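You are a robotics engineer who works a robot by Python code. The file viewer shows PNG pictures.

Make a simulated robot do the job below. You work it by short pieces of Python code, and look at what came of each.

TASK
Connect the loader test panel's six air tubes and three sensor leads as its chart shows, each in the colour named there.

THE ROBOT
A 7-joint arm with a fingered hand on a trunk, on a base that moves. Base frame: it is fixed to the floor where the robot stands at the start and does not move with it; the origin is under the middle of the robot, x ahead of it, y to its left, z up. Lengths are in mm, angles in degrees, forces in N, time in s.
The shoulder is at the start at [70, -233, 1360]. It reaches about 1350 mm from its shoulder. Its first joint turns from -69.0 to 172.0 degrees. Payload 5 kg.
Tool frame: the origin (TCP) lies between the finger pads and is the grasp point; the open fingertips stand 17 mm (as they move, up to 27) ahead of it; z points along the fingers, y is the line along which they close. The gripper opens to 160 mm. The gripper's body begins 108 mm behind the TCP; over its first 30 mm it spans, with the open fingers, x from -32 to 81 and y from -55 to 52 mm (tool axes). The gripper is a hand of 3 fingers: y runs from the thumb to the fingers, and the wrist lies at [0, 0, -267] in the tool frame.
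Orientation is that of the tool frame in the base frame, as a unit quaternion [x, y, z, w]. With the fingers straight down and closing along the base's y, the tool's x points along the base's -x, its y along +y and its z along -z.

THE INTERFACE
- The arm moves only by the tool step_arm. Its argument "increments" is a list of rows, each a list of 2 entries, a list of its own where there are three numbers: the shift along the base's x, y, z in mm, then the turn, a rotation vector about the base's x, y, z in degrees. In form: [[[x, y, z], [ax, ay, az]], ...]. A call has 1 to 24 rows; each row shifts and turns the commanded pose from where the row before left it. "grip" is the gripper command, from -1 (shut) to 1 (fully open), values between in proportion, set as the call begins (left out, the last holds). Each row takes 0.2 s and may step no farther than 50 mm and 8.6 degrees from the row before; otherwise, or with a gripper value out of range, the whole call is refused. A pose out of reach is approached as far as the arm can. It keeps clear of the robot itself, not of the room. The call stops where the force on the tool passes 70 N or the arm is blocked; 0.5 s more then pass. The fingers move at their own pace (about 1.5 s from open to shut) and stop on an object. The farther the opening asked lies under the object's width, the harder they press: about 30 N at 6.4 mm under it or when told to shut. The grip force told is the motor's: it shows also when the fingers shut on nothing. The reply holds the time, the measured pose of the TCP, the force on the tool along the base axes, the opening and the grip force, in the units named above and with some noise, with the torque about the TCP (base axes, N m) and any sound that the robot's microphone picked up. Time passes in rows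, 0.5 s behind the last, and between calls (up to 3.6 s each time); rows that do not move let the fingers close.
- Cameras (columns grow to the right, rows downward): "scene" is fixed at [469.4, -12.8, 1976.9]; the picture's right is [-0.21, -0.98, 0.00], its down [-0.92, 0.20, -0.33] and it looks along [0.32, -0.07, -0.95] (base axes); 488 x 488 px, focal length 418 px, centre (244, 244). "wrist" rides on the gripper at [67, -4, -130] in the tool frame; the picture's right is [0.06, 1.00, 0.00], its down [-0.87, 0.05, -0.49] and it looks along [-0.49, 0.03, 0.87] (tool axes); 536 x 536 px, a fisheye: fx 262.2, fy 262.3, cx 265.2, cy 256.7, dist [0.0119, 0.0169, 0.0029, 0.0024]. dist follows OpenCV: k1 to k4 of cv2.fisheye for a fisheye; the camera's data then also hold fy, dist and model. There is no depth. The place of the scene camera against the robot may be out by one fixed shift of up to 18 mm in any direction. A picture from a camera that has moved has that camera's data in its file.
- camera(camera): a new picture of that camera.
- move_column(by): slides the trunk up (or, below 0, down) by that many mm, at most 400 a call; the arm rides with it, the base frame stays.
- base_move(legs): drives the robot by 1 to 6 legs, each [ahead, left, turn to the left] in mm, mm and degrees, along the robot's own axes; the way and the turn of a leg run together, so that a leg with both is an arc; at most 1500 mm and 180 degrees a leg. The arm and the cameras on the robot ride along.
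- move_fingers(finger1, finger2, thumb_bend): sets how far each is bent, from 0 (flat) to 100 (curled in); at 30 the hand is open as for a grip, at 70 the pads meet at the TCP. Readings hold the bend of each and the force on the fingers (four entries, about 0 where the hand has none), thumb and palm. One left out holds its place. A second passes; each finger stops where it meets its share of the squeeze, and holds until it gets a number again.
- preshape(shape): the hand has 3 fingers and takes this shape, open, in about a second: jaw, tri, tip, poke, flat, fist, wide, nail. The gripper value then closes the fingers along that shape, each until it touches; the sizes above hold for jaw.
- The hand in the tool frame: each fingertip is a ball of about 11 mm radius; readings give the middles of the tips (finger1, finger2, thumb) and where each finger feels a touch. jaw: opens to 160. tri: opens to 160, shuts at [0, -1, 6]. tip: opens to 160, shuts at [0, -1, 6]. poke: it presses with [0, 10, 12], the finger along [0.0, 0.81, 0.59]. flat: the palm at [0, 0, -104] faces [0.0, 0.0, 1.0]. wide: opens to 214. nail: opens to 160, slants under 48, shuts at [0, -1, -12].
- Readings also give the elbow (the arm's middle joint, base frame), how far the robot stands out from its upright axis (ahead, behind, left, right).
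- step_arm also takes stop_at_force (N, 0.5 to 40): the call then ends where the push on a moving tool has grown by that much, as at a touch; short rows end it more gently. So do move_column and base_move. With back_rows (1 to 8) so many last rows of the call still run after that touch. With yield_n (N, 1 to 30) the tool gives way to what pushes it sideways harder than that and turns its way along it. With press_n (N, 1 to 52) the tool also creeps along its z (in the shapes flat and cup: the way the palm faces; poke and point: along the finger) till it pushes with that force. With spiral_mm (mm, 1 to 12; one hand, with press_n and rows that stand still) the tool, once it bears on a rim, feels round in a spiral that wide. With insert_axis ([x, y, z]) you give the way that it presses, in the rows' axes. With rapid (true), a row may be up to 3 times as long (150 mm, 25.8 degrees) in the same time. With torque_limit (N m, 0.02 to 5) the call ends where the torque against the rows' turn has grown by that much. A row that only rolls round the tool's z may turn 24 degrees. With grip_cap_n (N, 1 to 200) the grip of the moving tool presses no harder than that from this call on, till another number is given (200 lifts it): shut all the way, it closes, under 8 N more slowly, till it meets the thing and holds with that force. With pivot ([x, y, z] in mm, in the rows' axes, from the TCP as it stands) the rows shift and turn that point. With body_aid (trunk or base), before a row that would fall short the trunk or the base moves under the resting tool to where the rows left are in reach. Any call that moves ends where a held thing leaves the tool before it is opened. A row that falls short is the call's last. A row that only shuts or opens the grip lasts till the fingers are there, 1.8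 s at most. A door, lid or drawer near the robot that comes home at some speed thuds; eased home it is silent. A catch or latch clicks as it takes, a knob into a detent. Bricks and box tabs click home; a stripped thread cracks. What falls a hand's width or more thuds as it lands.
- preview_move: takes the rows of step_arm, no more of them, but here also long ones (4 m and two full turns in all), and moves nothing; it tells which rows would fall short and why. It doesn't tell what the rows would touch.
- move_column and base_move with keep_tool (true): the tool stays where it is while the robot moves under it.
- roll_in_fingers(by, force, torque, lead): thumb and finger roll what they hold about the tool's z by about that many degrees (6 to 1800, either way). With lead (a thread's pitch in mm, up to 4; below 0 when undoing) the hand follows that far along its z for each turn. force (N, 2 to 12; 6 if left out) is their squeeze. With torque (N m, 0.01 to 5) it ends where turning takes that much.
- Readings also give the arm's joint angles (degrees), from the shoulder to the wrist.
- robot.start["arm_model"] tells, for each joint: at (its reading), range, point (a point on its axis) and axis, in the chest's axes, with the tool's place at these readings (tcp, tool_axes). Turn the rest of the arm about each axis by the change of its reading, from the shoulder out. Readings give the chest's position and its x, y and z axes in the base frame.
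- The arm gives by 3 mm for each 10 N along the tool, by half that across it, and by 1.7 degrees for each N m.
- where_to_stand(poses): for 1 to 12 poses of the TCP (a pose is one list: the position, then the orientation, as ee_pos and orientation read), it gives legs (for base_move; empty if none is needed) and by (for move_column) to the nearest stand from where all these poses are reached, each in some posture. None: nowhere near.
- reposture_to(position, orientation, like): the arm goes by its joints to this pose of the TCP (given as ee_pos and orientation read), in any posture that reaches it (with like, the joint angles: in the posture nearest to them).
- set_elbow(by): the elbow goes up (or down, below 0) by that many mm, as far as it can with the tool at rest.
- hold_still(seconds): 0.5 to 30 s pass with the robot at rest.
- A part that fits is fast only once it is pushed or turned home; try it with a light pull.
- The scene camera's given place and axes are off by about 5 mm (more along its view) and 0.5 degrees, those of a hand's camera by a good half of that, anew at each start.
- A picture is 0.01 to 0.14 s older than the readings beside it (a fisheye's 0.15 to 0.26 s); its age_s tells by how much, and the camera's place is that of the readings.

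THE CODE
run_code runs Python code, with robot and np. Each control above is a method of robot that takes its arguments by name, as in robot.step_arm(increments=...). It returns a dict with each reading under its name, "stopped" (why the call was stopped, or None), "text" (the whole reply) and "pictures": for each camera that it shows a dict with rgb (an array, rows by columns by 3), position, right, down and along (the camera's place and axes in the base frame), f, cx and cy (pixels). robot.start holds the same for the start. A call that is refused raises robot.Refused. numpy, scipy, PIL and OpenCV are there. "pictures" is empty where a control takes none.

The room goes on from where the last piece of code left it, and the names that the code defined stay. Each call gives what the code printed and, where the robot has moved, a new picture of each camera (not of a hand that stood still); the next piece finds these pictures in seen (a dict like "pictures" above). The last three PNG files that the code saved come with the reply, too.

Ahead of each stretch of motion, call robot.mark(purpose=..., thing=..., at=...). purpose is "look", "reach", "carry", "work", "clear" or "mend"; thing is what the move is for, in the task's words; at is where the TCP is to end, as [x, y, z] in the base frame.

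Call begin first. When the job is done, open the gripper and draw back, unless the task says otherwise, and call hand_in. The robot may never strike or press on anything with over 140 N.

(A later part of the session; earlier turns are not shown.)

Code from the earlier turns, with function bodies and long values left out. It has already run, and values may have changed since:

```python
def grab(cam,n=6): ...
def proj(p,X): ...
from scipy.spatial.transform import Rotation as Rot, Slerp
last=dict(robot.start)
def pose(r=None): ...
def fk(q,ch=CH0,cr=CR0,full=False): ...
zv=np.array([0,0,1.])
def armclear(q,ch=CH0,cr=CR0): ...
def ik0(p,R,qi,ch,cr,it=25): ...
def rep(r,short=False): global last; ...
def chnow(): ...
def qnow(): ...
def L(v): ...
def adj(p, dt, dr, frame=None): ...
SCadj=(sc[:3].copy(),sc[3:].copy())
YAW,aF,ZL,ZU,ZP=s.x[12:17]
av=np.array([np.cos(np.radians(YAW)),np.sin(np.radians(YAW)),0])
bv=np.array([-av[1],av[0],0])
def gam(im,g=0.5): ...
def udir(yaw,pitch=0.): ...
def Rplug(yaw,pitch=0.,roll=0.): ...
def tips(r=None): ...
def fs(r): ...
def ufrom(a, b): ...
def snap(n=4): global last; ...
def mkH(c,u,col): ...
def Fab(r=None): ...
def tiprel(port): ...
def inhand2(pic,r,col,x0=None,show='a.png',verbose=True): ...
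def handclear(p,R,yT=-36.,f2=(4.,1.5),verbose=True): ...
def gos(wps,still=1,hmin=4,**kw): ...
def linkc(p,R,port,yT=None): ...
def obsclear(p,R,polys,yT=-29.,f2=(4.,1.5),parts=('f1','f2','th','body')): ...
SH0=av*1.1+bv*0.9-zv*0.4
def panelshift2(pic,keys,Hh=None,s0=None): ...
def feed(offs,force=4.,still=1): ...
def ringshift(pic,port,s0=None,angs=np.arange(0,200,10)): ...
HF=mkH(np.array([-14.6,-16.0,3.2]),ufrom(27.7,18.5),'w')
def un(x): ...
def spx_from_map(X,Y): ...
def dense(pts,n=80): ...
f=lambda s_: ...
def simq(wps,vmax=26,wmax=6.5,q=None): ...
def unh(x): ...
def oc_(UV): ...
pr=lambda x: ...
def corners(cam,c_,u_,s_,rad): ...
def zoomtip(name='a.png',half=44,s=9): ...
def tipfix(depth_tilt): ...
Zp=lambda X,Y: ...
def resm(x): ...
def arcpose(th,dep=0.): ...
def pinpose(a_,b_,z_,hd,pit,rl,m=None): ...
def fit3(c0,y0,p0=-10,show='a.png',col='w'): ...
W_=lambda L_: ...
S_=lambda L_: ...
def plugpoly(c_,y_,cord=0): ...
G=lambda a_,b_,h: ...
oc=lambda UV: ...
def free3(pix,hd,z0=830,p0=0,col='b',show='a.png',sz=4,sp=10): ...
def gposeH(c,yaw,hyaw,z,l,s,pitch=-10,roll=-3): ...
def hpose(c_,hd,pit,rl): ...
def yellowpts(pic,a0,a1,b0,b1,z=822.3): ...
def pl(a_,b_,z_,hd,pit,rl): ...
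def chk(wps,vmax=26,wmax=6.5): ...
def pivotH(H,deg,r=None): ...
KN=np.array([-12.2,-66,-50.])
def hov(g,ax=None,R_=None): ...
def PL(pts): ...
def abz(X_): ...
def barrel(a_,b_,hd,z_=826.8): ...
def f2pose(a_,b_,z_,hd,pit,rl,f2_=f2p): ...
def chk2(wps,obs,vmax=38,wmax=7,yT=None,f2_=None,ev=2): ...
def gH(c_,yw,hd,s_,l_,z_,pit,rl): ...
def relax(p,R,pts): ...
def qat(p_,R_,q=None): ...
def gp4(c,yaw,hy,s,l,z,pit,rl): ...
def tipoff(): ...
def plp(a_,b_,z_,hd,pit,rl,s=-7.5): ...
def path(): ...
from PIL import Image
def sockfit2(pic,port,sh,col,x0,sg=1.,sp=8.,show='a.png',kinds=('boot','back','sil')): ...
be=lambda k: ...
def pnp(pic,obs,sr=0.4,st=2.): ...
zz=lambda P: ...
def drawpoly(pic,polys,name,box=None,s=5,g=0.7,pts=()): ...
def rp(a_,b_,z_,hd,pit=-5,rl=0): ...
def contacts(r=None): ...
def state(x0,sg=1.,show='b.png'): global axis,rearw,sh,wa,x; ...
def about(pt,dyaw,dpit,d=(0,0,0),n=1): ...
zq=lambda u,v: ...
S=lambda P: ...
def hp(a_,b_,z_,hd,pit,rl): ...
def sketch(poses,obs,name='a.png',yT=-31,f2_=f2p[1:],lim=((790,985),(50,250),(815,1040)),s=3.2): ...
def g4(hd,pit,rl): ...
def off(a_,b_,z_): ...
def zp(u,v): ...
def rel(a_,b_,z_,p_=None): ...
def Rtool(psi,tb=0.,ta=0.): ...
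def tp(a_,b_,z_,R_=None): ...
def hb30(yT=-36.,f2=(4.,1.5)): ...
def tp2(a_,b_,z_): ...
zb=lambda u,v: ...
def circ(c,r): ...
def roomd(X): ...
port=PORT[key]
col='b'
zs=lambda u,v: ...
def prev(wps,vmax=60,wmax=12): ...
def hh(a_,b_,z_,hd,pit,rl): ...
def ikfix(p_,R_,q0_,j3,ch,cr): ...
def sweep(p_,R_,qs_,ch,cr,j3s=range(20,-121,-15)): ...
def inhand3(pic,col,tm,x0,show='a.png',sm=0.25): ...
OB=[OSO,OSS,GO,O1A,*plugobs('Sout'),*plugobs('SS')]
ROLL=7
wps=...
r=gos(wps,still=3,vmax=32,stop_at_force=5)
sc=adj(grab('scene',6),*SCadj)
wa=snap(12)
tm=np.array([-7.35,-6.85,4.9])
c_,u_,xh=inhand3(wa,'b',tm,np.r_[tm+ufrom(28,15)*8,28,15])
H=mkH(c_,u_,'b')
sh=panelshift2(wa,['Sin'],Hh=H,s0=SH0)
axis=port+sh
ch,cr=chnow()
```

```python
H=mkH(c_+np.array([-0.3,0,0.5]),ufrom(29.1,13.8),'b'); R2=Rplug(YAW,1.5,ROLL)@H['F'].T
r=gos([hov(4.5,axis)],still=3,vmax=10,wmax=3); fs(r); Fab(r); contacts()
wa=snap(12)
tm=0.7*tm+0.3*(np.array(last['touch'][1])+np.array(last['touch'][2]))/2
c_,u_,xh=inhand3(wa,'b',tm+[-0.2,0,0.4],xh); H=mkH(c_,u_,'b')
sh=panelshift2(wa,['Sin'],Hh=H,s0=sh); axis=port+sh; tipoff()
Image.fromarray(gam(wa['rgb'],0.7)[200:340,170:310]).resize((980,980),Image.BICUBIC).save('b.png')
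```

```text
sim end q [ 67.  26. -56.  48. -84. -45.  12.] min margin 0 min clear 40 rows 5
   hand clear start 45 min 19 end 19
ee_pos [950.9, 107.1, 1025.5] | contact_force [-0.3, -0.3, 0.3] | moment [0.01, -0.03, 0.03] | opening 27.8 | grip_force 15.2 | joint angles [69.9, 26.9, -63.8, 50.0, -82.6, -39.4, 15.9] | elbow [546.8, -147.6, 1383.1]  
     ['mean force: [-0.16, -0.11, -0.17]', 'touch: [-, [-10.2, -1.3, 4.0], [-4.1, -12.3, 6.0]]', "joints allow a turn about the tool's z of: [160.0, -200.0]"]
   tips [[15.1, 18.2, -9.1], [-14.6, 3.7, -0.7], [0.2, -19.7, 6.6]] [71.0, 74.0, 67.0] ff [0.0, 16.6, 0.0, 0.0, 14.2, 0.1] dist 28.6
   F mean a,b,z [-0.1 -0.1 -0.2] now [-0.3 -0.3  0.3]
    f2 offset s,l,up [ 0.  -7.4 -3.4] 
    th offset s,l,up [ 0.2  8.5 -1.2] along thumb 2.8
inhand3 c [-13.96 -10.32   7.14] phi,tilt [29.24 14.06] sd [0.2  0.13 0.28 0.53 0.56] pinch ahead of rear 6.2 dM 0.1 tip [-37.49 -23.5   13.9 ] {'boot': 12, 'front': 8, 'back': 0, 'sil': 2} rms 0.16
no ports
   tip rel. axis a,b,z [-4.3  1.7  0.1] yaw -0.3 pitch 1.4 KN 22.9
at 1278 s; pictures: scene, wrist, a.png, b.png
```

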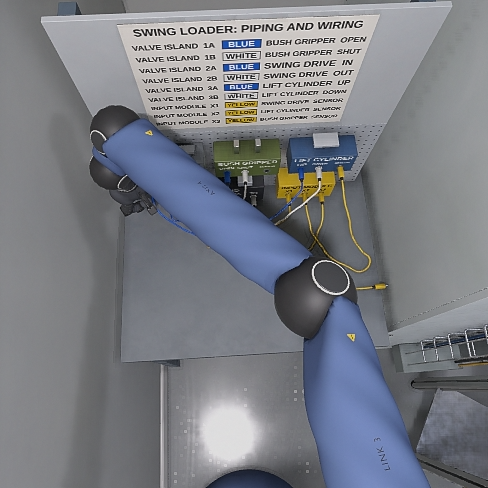

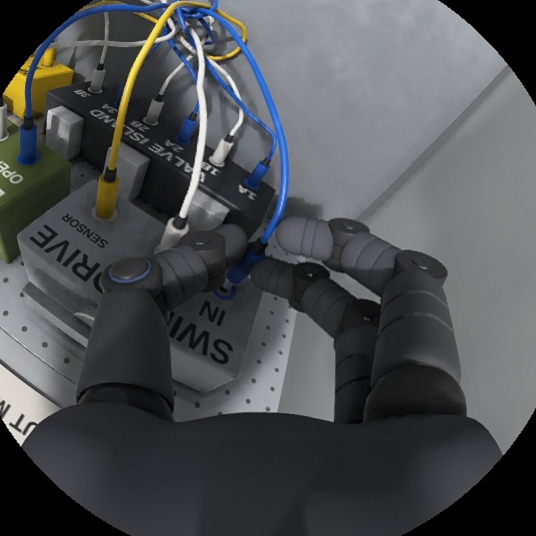

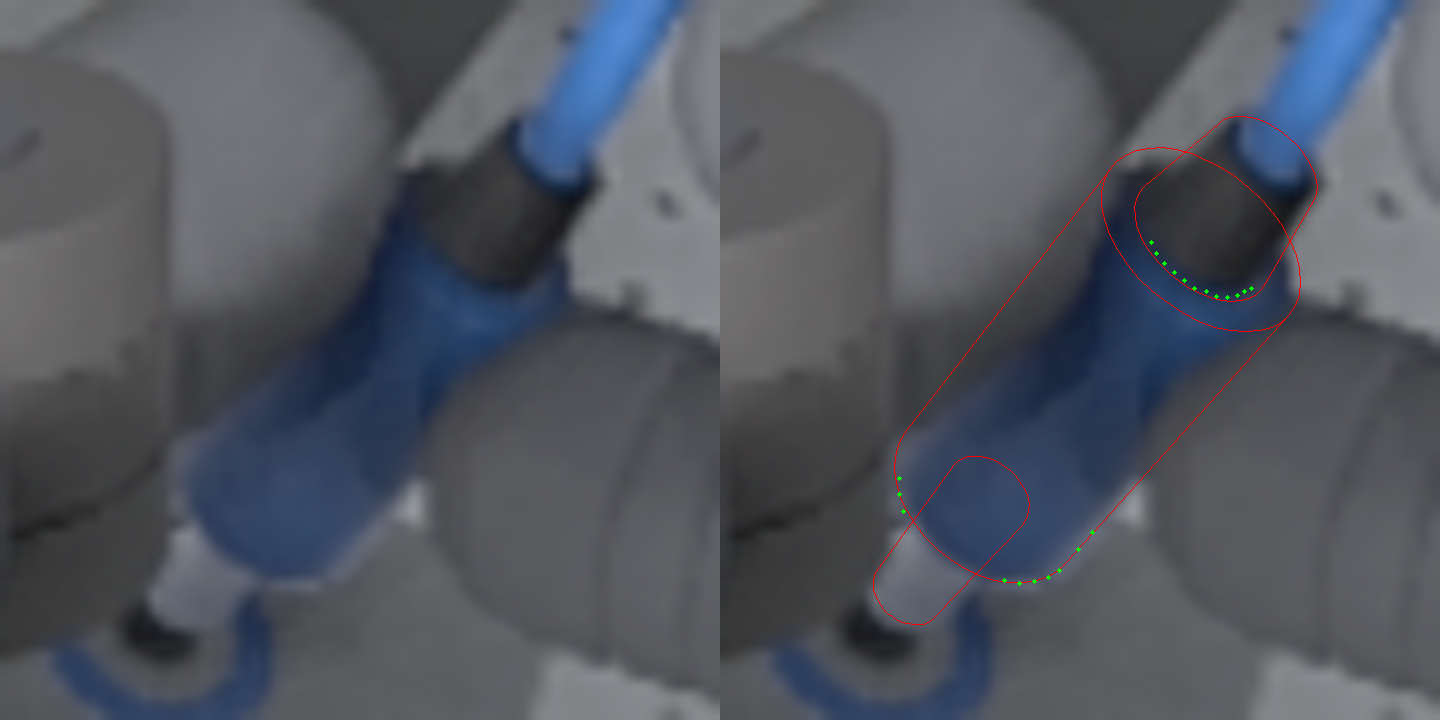

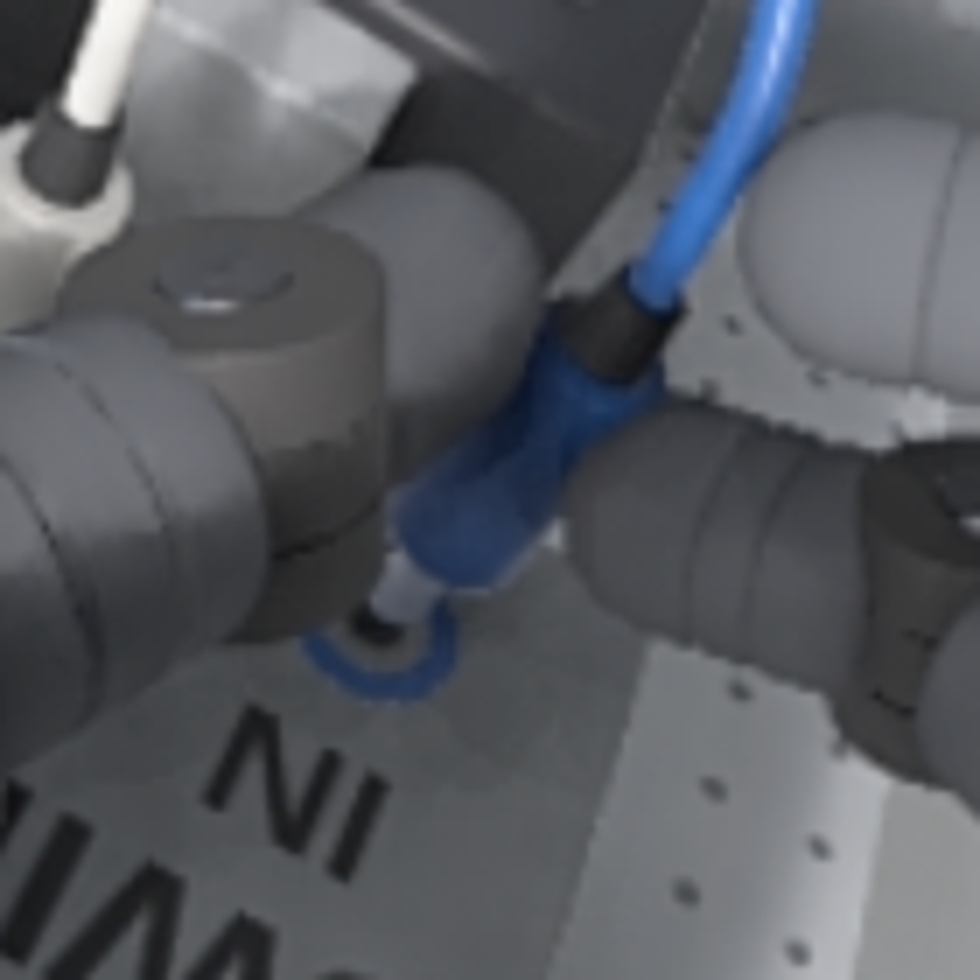

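```python
def ringfit2(pic,P0,r0,angs,colour='b'):
    from scipy.ndimage import map_coordinates as mc
    im=pic['rgb'].astype(float); ch_=im[...,2]-im[...,0] if colour=='b' else im.mean(2)
    def sc(d,r_):
        X=np.array([P0+bv*(d[0]+r_*np.cos(t))+zv*(d[1]+r_*np.sin(t)) for t in np.radians(angs)]); uv=proj(pic,X); return mc(ch_,[uv[:,1],uv[:,0]],order=1).mean()
    best=max(((sc((db,dz),r_),db,dz,r_) for db in np.arange(-3,3.01,0.2) for dz in np.arange(-3,3.01,0.2) for r_ in r0)); return best
b_=ringfit2(wa,axis,[6.6,7.0,7.4,7.8,8.2],np.arange(10,165,8)); print(b_)
Xc=axis+bv*b_[1]+zv*b_[2]
p,R=pose(); tipw=p+R@H['tip']
drawpoly(wa,[[Xc+b_[3]*(bv*np.cos(t)+zv*np.sin(t)) for t in np.linspace(0,6.3,40)],[tipw-R@H['u']*30,tipw+R@H['u']*4.3]],'a.png',box=(200,250,270,320),s=14,pts=[Xc,axis])
```

```text
(np.float64(31.230876523285314), np.float64(2.2000000000000046), np.float64(0.6000000000000032), 6.6)
at 1278 s; pictures: a.png
```

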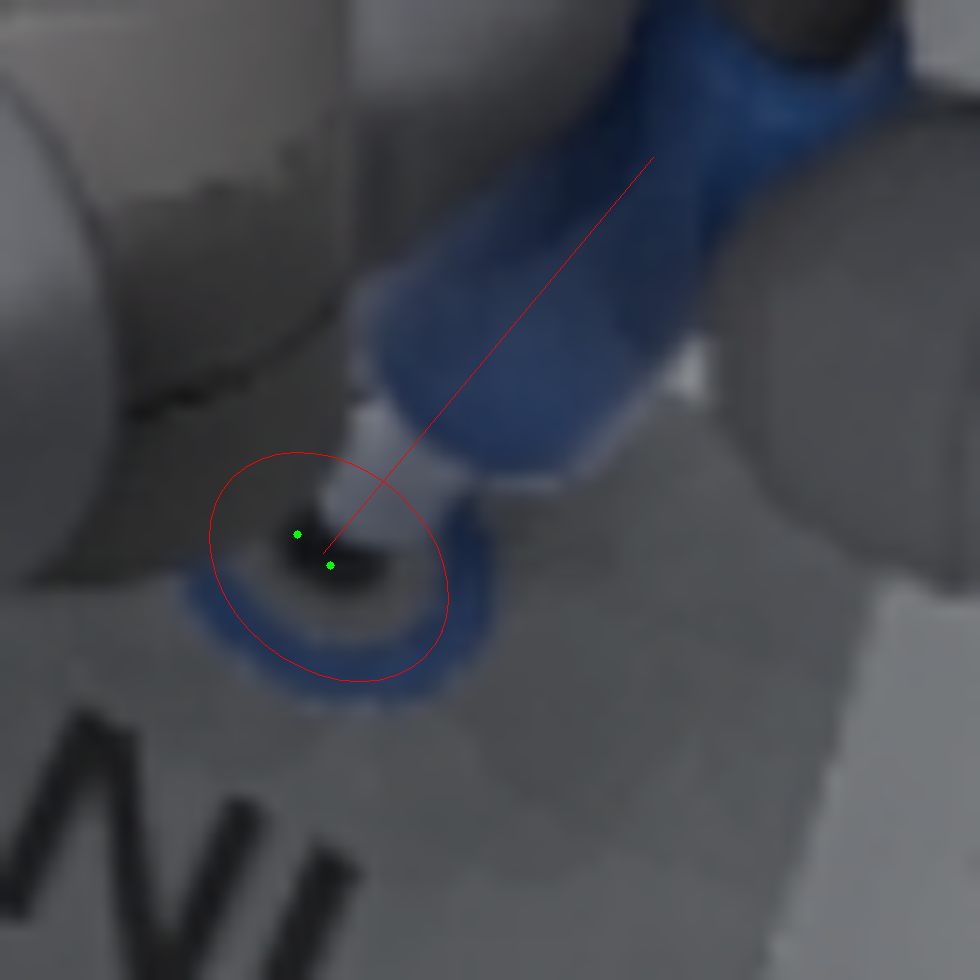

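```python
b_=ringfit2(wa,axis,[8.0],np.arange(-25,165,6)); print(b_)
assert abs(b_[1]-2)<1.2 and abs(b_[2])<1.5
sh=sh+bv*b_[1]+zv*b_[2]; axis=port+sh; o_=tipoff()
robot.mark(purpose='work',thing='blue air tube plug into SWING DRIVE IN',at=L(hov(-14,axis)[0]))
r=feed([(3,-o_[1],-o_[2],0),(6.5,-o_[1],-o_[2],0),(10,-o_[1],-o_[2],0),(13,-o_[1],-o_[2],0)],force=4,still=3); contacts()
wa=snap(10); tipoff()
c_,u_,xh=inhand3(wa,'b',tm+[-0.2,0,0.4],xh)
Image.fromarray(gam(wa['rgb'],0.6)[200:340,170:310]).resize((980,980),Image.BICUBIC).save('b.png')
```

```text
(np.float64(29.3714109064165), np.float64(1.600000000000004), np.float64(-0.799999999999998), 8.0)
   tip rel. axis a,b,z [-4.3  0.1  0.9] yaw -0.3 pitch 1.4 KN 22.9
   hand clear {'f1': 48.9, 'f2': 14.5, 'th': 5.7, 'body': 39.6}
   link 12.5
ee_pos [958.3, 106.1, 1024.1] | contact_force [2.3, -2.3, 0.9] | moment [-0.04, -0.02, -0.03] | opening 27.2 | grip_force 16.0 | joint angles [70.3, 26.3, -64.1, 48.2, -81.6, -39.2, 14.4] | elbow [548.0, -141.8, 1386.1] | STOP stopped in row 5: the force on the tool changed by as much as was asked; the commanded pose now lies on the row's line, as far along as the tool got
     ['touch: [-, [-11.7, -2.0, 3.7], [-5.7, -11.9, 6.5]]', "joints allow a turn about the tool's z of: [360.0, -220.0]", "stopped in row 5: the force on the tool changed by as much as was asked; the commanded pose now lies on the row's line, as far along as the tool got"]
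   tips [[15.1, 18.2, -9.1], [-15.0, 5.0, -0.7], [0.2, -19.7, 6.6]] [71.0, 74.0, 67.0] ff [0.0, 17.0, 0.0, 0.0, 15.9, 0.1] dist 29.9
   F mean a,b,z [ 2.6 -1.9  0.9] now [ 2.6 -1.9  0.9]
   dist 29.9  f2 touch offset [ 3.3 -7.   4.4] 8.9  thumb offset [-5.9  7.8 -0.1]
    f2 offset s,l,up [ 1.7 -8.4 -2.3] 
    th offset s,l,up [ 1.5  9.5 -1.5] along thumb 3.4
   tip rel. axis a,b,z [ 3.5 -0.6 -0.7] yaw -0.4 pitch 1.5 KN 15.2
inhand3 c [-13.6  -10.04   6.74] phi,tilt [30.56 12.45] sd [0.26 0.16 0.28 0.64 1.09] pinch ahead of rear 6.8 dM 0.4 tip [-36.98 -23.84  12.74] {'boot': 13, 'front': 2, 'back': 0, 'sil': 1} rms 0.16
at 1280 s; pictures: scene, wrist, a.png, b.png
```

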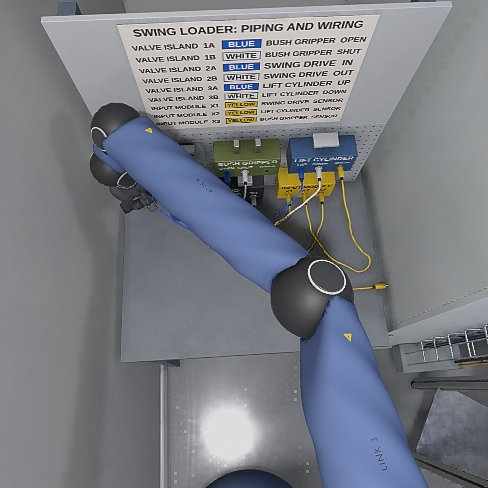

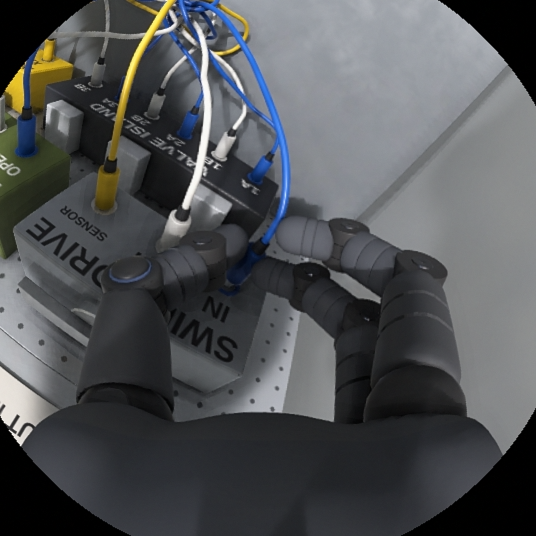

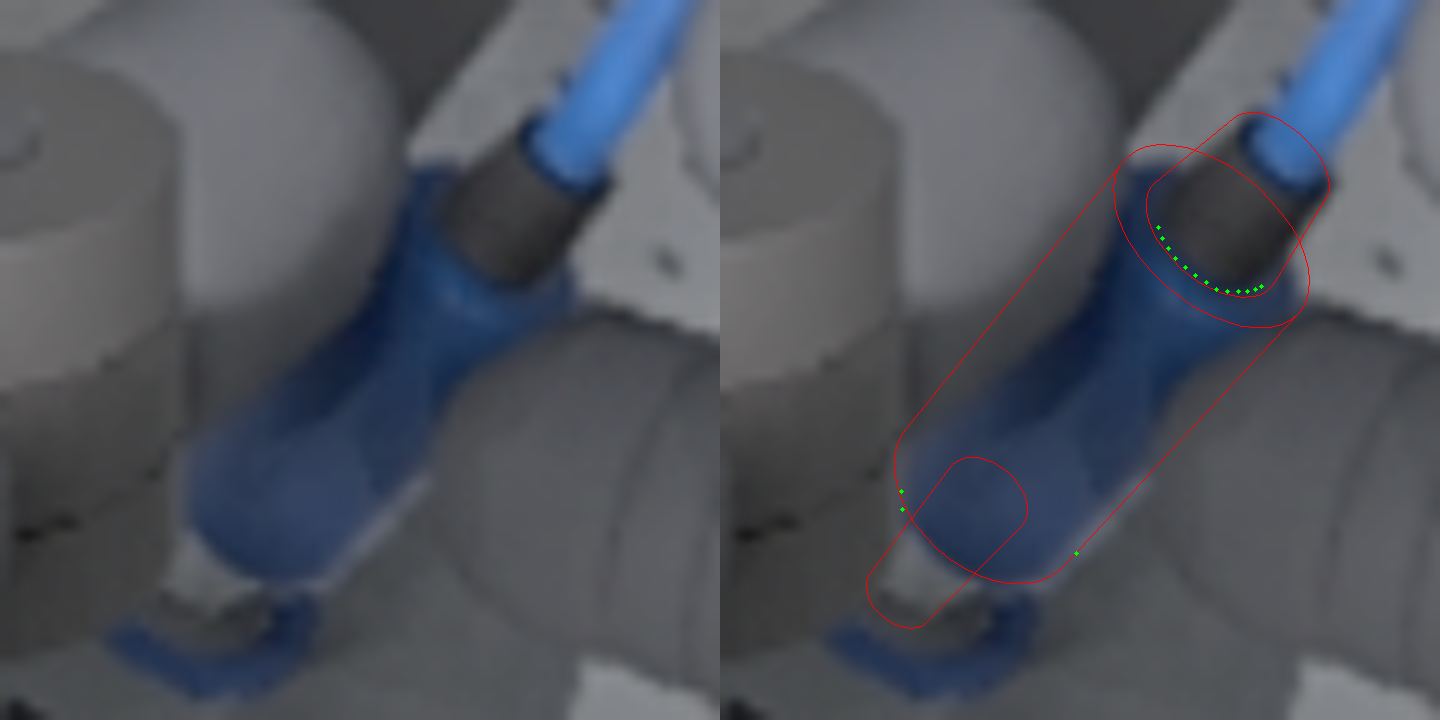

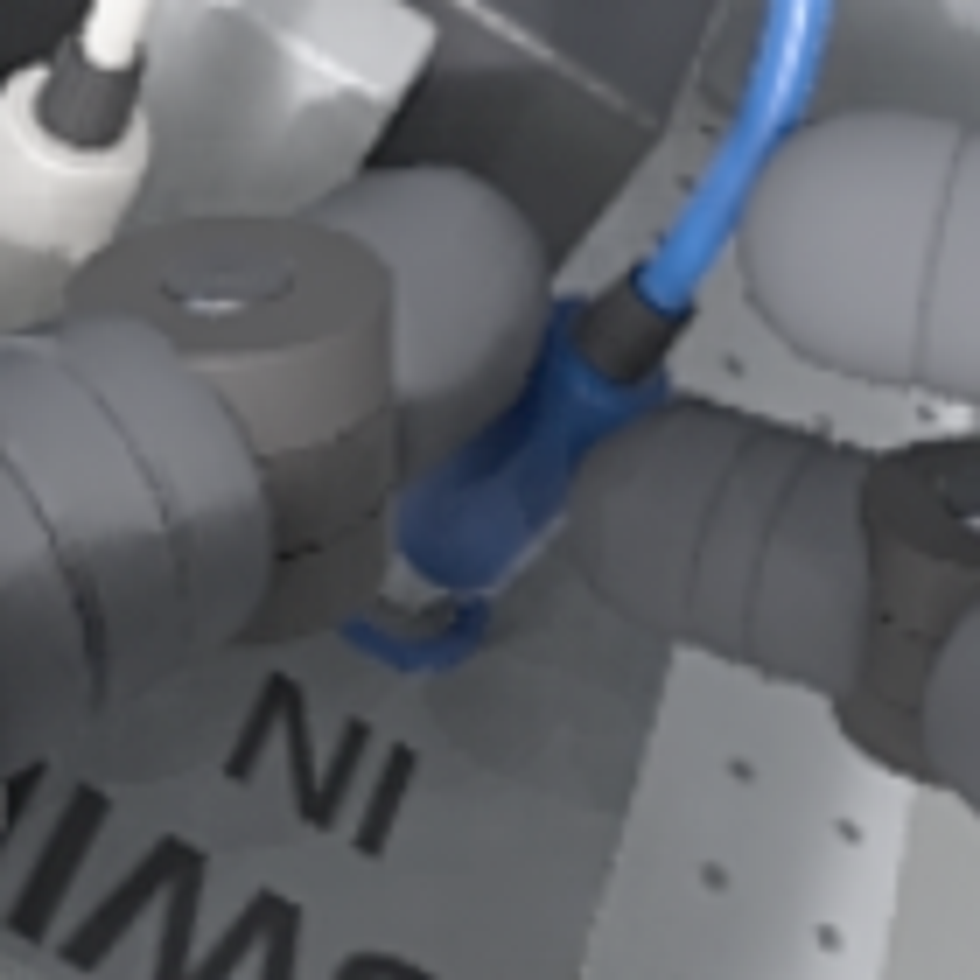

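```python
H=mkH(c_,u_,'b'); tipoff()
r=feed([(0.8,-0.7,1.0,0),(2.5,-0.9,1.3,0),(4.5,-0.9,1.3,0.3),(6.5,-0.9,1.3,0.6),(8.5,-0.9,1.3,1.0)],force=13,still=2); contacts()
wa=snap(10); tipoff()
c_,u_,xh=inhand3(wa,'b',tm+[-0.2,0,0.4],xh); H=mkH(c_,u_,'b'); tipoff()
Image.fromarray(gam(wa['rgb'],0.6)[200:340,170:310]).resize((980,980),Image.BICUBIC).save('b.png')
```

```text
tip rel. axis a,b,z [ 2.9 -1.   0.4] yaw -1.5 pitch 3.2 KN 15.2
   hand clear {'f1': 45.6, 'f2': 11.7, 'th': 3.5, 'body': 39.1}
   link 10.1
ee_pos [960.4, 107.9, 1023.0] | contact_force [-1.6, 4.2, -1.5] | moment [0.01, 0.03, 0.04] | opening 34.4 | grip_force 4.2 | joint angles [70.3, 26.2, -64.3, 47.9, -81.0, -39.4, 13.7] | elbow [547.1, -139.0, 1384.7] | STOP stopped in row 6: the force on the tool changed by as much as was asked; the commanded pose now lies on the row's line, as far along as the tool got
     ['touch: [-, [-9.6, -7.6, 4.0], [-3.5, -19.0, 2.8]]', "joints allow a turn about the tool's z of: [360.0, -220.0]", "stopped in row 6: the force on the tool changed by as much as was asked; the commanded pose now lies on the row's line, as far along as the tool got"]
   tips [[15.1, 18.2, -9.1], [-15.3, -0.8, -3.5], [-0.9, -28.5, 2.6]] [71.0, 76.0, 60.0] ff [0.0, 6.2, 0.1, 0.0, 2.0, 0.0] dist 31.8
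   F mean a,b,z [-2.2  3.9 -1.5] now [-2.2  3.9 -1.5]
   dist 31.8  f2 touch offset [ 5.7 -6.8  7.5] 11.6  thumb offset [-2.6  9.5  0.2]
    f2 offset s,l,up [  0.6 -10.1  -5.6] 
    th offset s,l,up [-1.9  9.2 -2.9] along thumb 4.5
   tip rel. axis a,b,z [6.3 2.  0.4] yaw -1.1 pitch 3.6 KN 12.0
inhand3 c [-14.4  -15.23   8.58] phi,tilt [24.91 12.03] sd [0.19 0.24 0.28 1.08 0.49] pinch ahead of rear 3.5 dM 4.8 tip [-39.06 -26.68  14.37] {'boot': 17, 'front': 6, 'back': 5, 'sil': 5} rms 0.13
   tip rel. axis a,b,z [ 9.8  0.4 -0.2] yaw 4.4 pitch 3.5 KN 12.0
at 1282 s; pictures: scene, wrist, a.png, b.png
```

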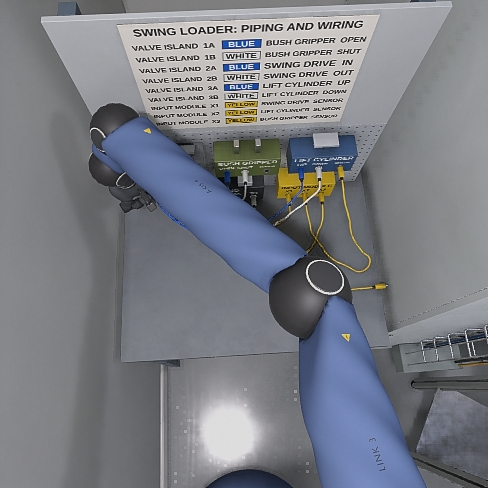

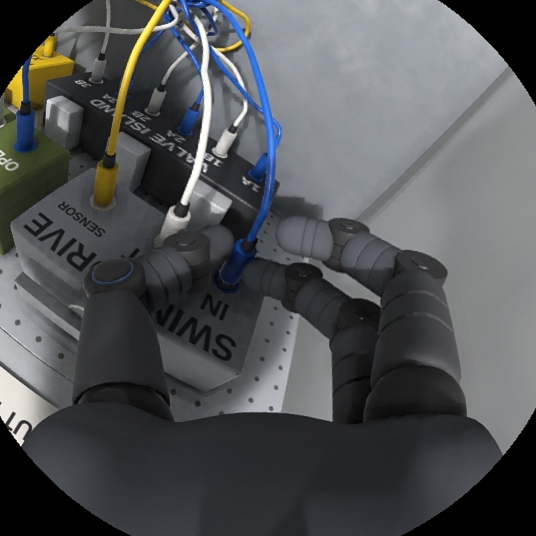

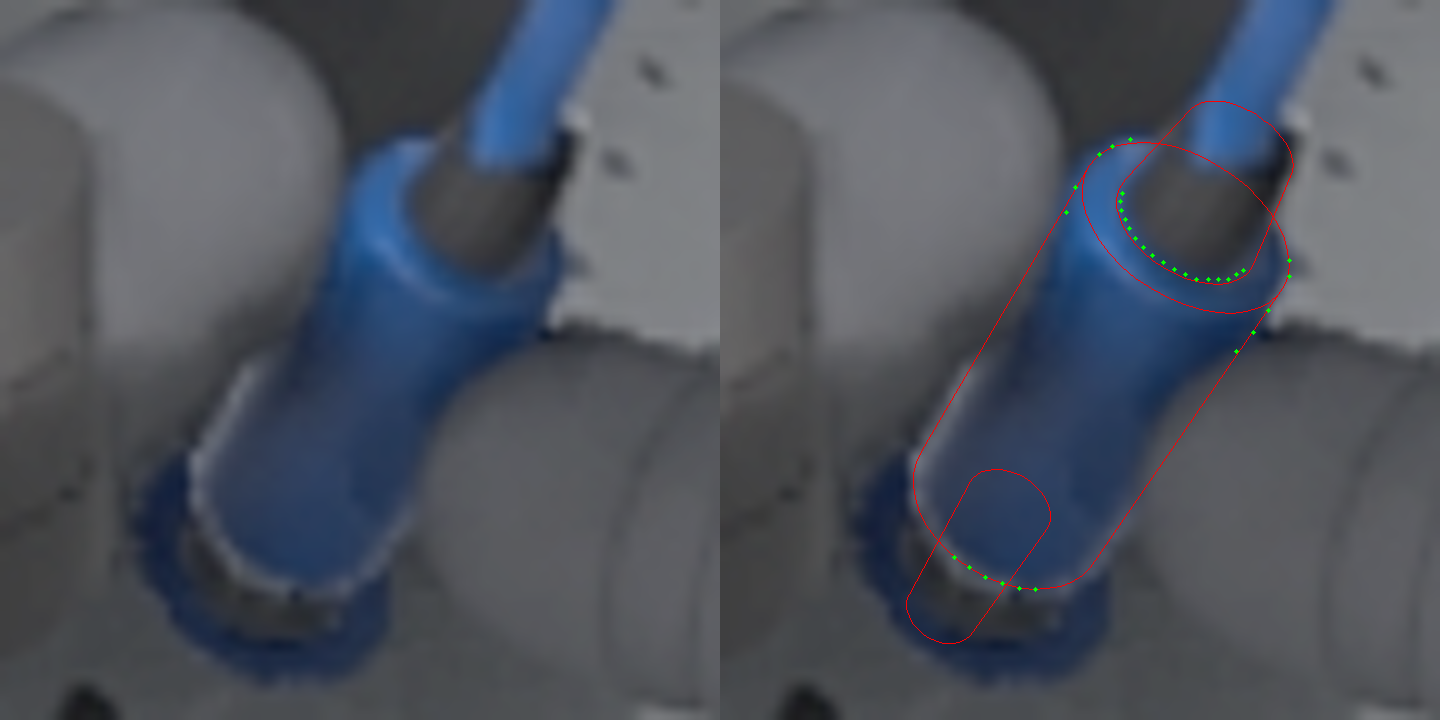

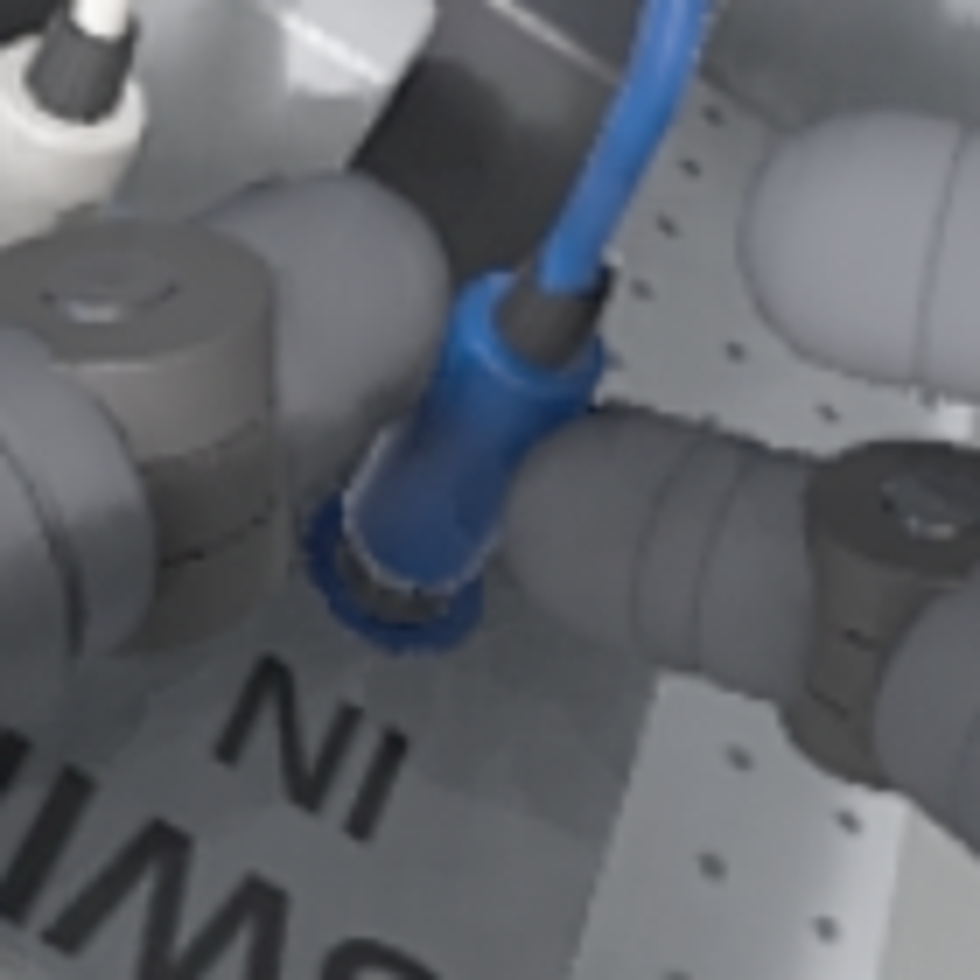

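```python
wa=snap(12)
b_=ringfit2(wa,axis,[8.0],np.arange(-10,215,6)); print(b_)
sh=sh+bv*b_[1]+zv*b_[2]; axis=port+sh
for g0 in (4,6,8):
    x,rearw=sockfit2(wa,port,sh,col,[g0,4,2],sg=2,sp=6,show='b.png',kinds=('boot','back','sil','front'))
tiprel(axis); p,R=pose()
pin_=rearw+udir(YAW+x[1],x[2])*6.8; print('HF coords',(HF['F'].T@(R.T@(pin_-p))).round(1))
Fw=R@HF['F']; print('hand HF yaw,pitch,roll',(Rot.from_matrix(Fw).as_euler('ZYX',degrees=True)*[1,-1,1]-[YAW,0,0]).round(1))
```

```text
(np.float64(18.918153588702047), np.float64(0.400000000000003), np.float64(0.6000000000000032), 8.0)
   sockfit gap 5.8 yaw 5.5 pitch 2.4 db -0.1 dz -0.1 sd [0.5 0.5 0.7] {'boot': 17, 'front': 5, 'back': 4, 'sil': 4} rms 0.13
   sockfit gap 5.9 yaw 5.5 pitch 2.3 db -0.1 dz -0.1 sd [0.5 0.5 0.7] {'boot': 17, 'front': 5, 'back': 4, 'sil': 4} rms 0.13
   sockfit gap 6.0 yaw 5.5 pitch 2.1 db -0.1 dz -0.0 sd [0.5 0.5 0.7] {'boot': 17, 'front': 5, 'back': 4, 'sil': 4} rms 0.12
    f2 [-27.2  11.8   6.2] th [-24.6 -19.8   3.4] touch-f2 [-26.7   2.4  -0.6] touch-th [-26.8 -10.4   1.7]
HF coords [12.6 -7.5  0.7]
hand HF yaw,pitch,roll [ 1.1 -2.7  7. ]
at 1282 s; pictures: b.png
```

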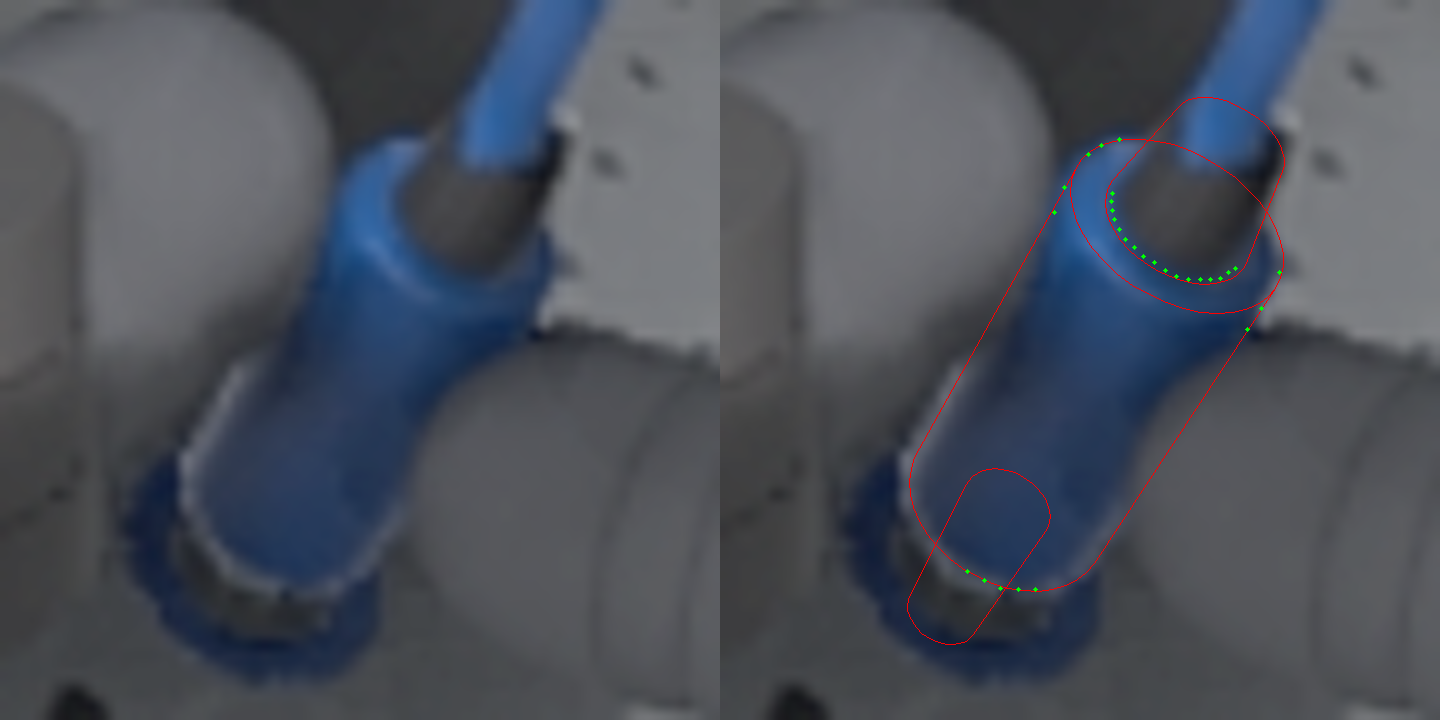

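```python
robot.mark(purpose='mend',thing='blue air tube plug in SWING DRIVE IN',at=L(pose()[0]+av*5))
r=rep(robot.move_fingers(thumb_bend=65.5,finger2=79)); fs(r); contacts(); Fab(r)
def st6(x0):
    global wa,sh,axis,x,rearw
    wa=snap(10)
    b_=ringfit2(wa,axis,[8.0],np.arange(-10,190,6)); print('   ring',np.round(b_,1))
    if abs(b_[1])<2.5 and abs(b_[2])<2.5: sh=sh+bv*b_[1]+zv*b_[2]; axis=port+sh
    x,rearw=sockfit2(wa,port,sh,col,x0,sg=1.5,sp=6,show='b.png',kinds=('boot','back','sil','front'))
    tiprel(axis); p,R=pose()
    pin_=rearw+udir(YAW+x[1],x[2])*6.8; print('   HF coords',(HF['F'].T@(R.T@(pin_-p))).round(1),'KN %.1f'%((axis-(p+R@KN))@av))
st6([6,2,2])
```

```text
ee_pos [962.9, 105.0, 1024.6] | contact_force [1.9, -0.9, 1.1] | moment [0.02, -0.03, 0.01] | opening 28.4 | grip_force 19.1 | joint angles [70.3, 26.4, -64.3, 48.0, -80.9, -39.5, 13.7] | elbow [545.6, -143.0, 1386.9]  
     ['mean force: [1.1, 1.0, 0.77]', 'touch: [-, [-10.4, -2.4, 4.5], [-4.0, -14.0, 5.2]]']
   tips [[15.1, 18.2, -9.1], [-14.3, 2.9, -1.9], [-0.1, -21.0, 5.5]] [71.0, 74.0, 66.0] ff [0.1, 19.6, 0.0, 0.0, 17.7, 0.1] dist 28.8
    f2 offset s,l,up [ 1.1 -7.7 -4.8] 
    th offset s,l,up [ 0.1  7.9 -1.4] along thumb 2.9
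   F mean a,b,z [0.9 1.2 0.8] now [ 2.  -0.6  1.1]
   ring [14.6  0.6  0.   8. ]
   sockfit gap 6.4 yaw 3.0 pitch 3.3 db -0.0 dz -0.1 sd [0.6 0.5 1. ] {'boot': 17, 'front': 2, 'back': 4, 'sil': 0} rms 0.15
    f2 [-27.2  11.2   4.7] th [-26.1 -17.1  -0.1] touch-f2 [-26.3   4.2  -1.1] touch-th [-26.1  -9.1  -0.5]
   HF coords [10.3 -3.3 -1.6] KN 10.3
at 1283 s; pictures: scene, wrist, b.png
```

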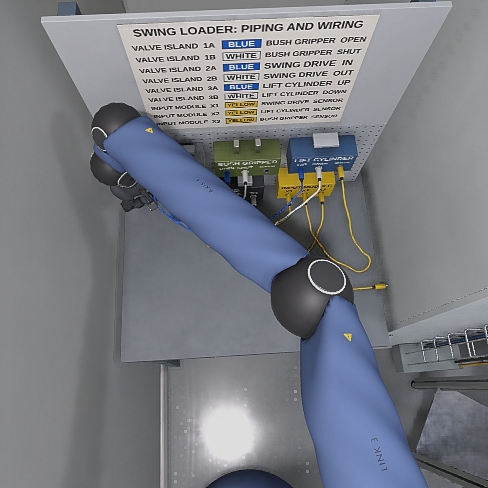

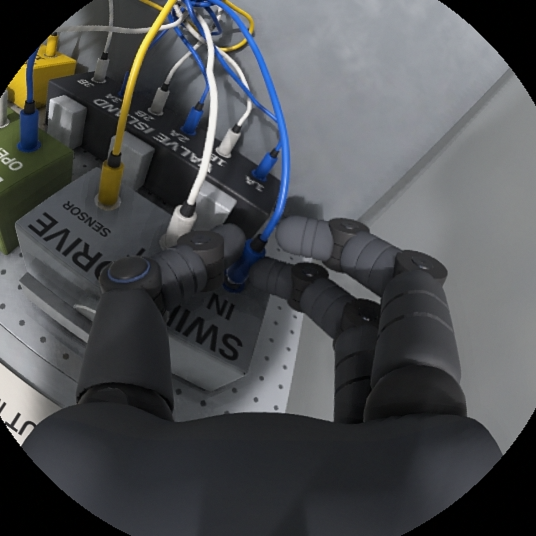

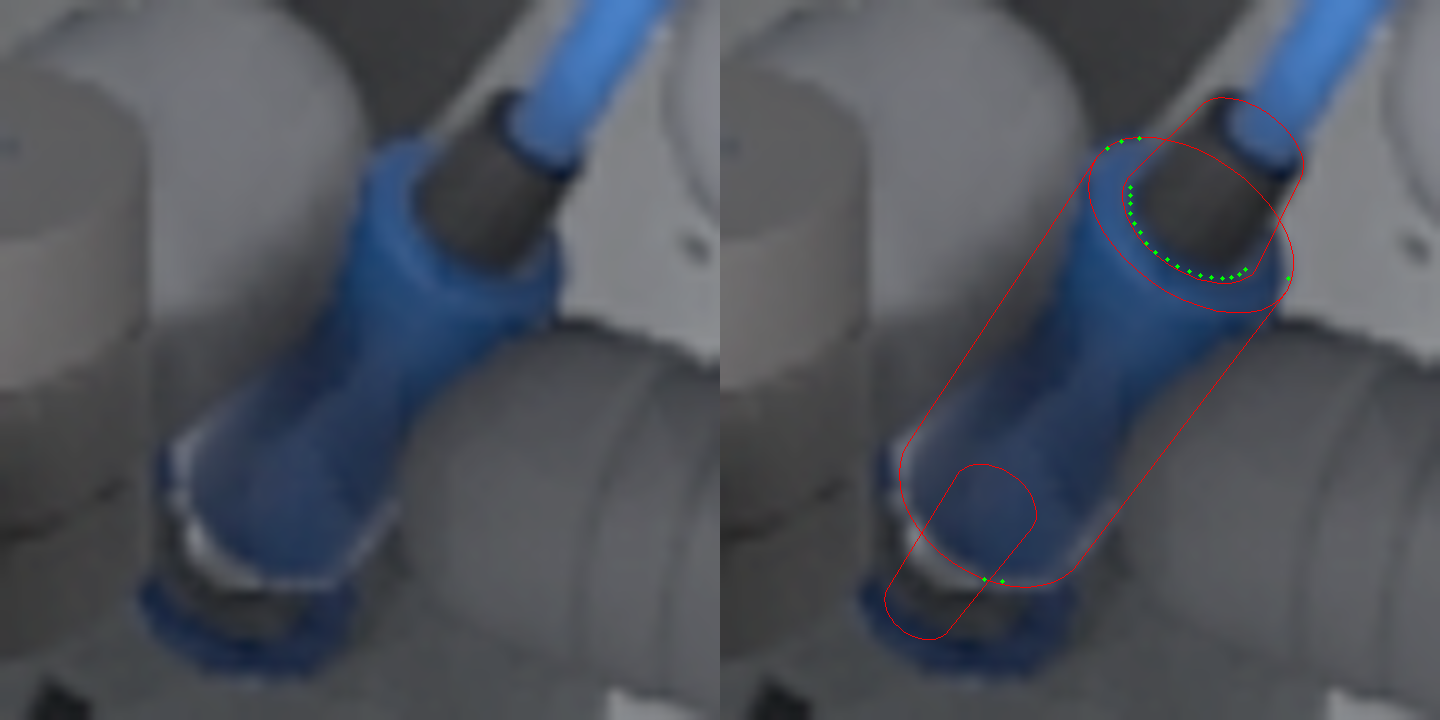

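```python
robot.mark(purpose='work',thing='blue air tube plug into SWING DRIVE IN',at=L(pose()[0]+av*5))
r=feed([(0.5,0.9,1.1,0.3),(2,1.3,1.5,0.8),(3.6,1.3,1.5,1.3),(5.2,1.3,1.5,1.8)],force=16,still=2); contacts()
st6([4,0,1])
```

```text
hand clear {'f1': 43.6, 'f2': 8.9, 'th': 2.2, 'body': 40.0}
   link 8.6
ee_pos [965.2, 105.5, 1025.0] | contact_force [-8.5, -1.2, -1.1] | moment [0.0, 0.02, -0.1] | opening 28.1 | grip_force 20.9 | joint angles [70.2, 26.4, -64.7, 48.5, -80.0, -40.3, 13.9] | elbow [550.8, -144.5, 1383.6]  
     ['mean force: [-8.21, -1.61, -1.65]', 'touch: [-, [-11.6, -2.4, 3.1], [-5.5, -12.9, 4.8]]', "joints allow a turn about the tool's z of: [360.0, -220.0]"]
   tips [[15.1, 18.2, -9.1], [-14.3, 2.9, -1.9], [0.1, -21.2, 5.2]] [71.0, 74.0, 66.0] ff [0.1, 20.8, 0.0, 0.1, 21.3, 0.0] dist 29.0
   F mean a,b,z [-7.9 -2.8 -1.6] now [-8.2 -2.4 -1.1]
   dist 29.0  f2 touch offset [ 2.7 -5.3  5. ] 7.8  thumb offset [-5.6  8.3 -0.4]
    f2 offset s,l,up [ 1.7 -6.8 -3.3] 
    th offset s,l,up [ 0.9  9.9 -1.5] along thumb 3.4
   ring [11.2 -1.4 -0.8  8. ]
   sockfit gap 4.6 yaw -0.8 pitch 1.9 db -0.0 dz -0.0 sd [0.9 0.6 1.6] {'boot': 17, 'front': 0, 'back': 3, 'sil': 0} rms 0.09
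    f2 [-25.9  12.6   6.3] th [-24.8 -16.    2. ] touch-f2 [-24.2   6.3   2.2] touch-th [-24.   -6.    1.7]
   HF coords [10.6 -2.8 -2.5] KN 10.5
at 1284 s; pictures: scene, wrist, b.png
```

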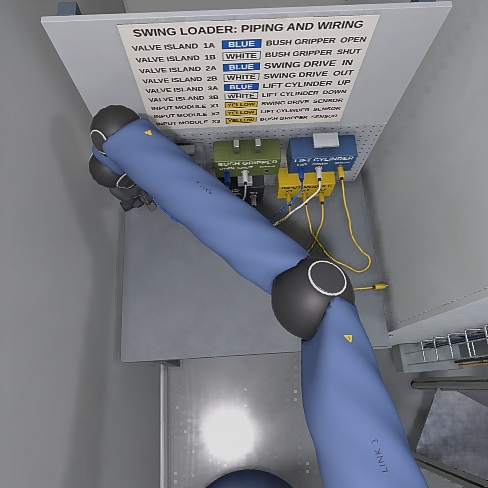

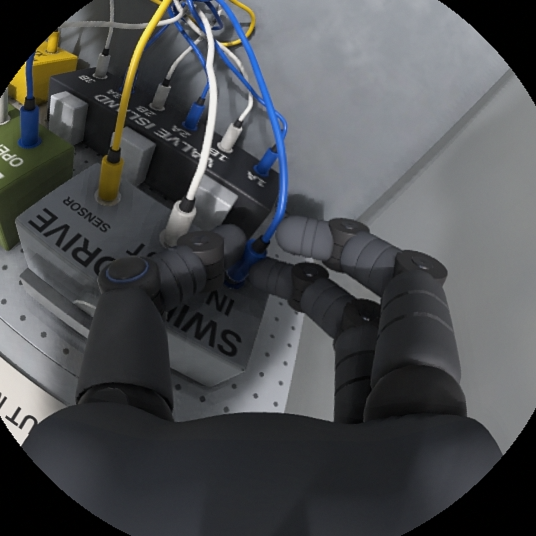

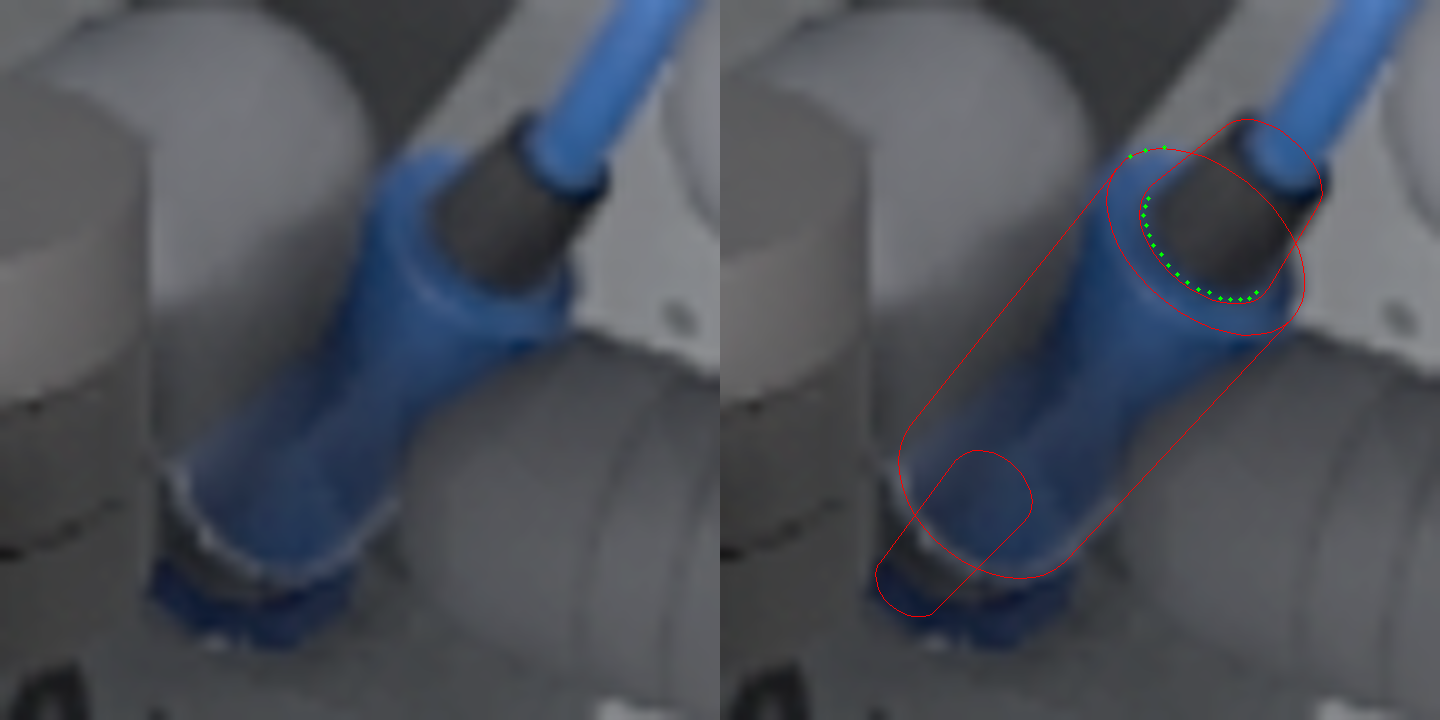

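```python
r=feed([(1.5,-0.3,-0.2,0.3),(3,-0.4,-0.3,0.6),(4.5,-0.4,-0.3,0.9),(5.8,-0.4,-0.3,1.0)],force=14,still=2); contacts()
st6([1.5,0,1])
```

```text
hand clear {'f1': 41.6, 'f2': 6.8, 'th': 0.8, 'body': 38.7}
   link 7.1
ee_pos [970.5, 103.3, 1023.9] | contact_force [-11.8, -0.9, -1.0] | moment [-0.02, 0.04, -0.14] | opening 27.2 | grip_force 20.8 | joint angles [70.0, 26.8, -65.0, 49.0, -78.5, -40.7, 13.3] | elbow [550.7, -147.6, 1384.1]  
     ['mean force: [-11.1, -1.35, -0.56]', 'touch: [-, [-11.3, -1.8, 2.9], [-4.2, -13.1, 4.5]]', "joints allow a turn about the tool's z of: [360.0, -220.0]", 'heard: snap']
   tips [[15.3, 16.4, -8.8], [-15.9, 3.8, -1.6], [-0.2, -19.8, 5.5]] [72.0, 74.0, 66.0] ff [0.1, 20.3, 0.1, 0.0, 21.5, 0.0] dist 29.2
   F mean a,b,z [-10.8  -3.   -0.6] now [-11.5  -2.6  -1. ]
   dist 29.2  f2 touch offset [ 4.6 -5.6  4.5] 8.5  thumb offset [-4.   6.7 -1. ]
    f2 offset s,l,up [ 0.  -8.  -3.1] 
    th offset s,l,up [ 0.1  7.8 -0.6] along thumb 2.1
   ring [16.6  0.  -3.   8. ]
   sockfit gap 0.8 yaw 0.0 pitch 1.4 db -0.0 dz 0.0 sd [0.8 0.7 1.6] {'boot': 17, 'front': 0, 'back': 3, 'sil': 1} rms 0.11
    f2 [-19.8  13.6   5.8] th [-19.9 -15.2   0.9] touch-f2 [-19.6   6.1   1.8] touch-th [-19.9  -7.4   1.2]
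   HF coords [ 9.2 -2.6 -1.7] KN 6.5
at 1285 s; pictures: scene, wrist, b.png
```

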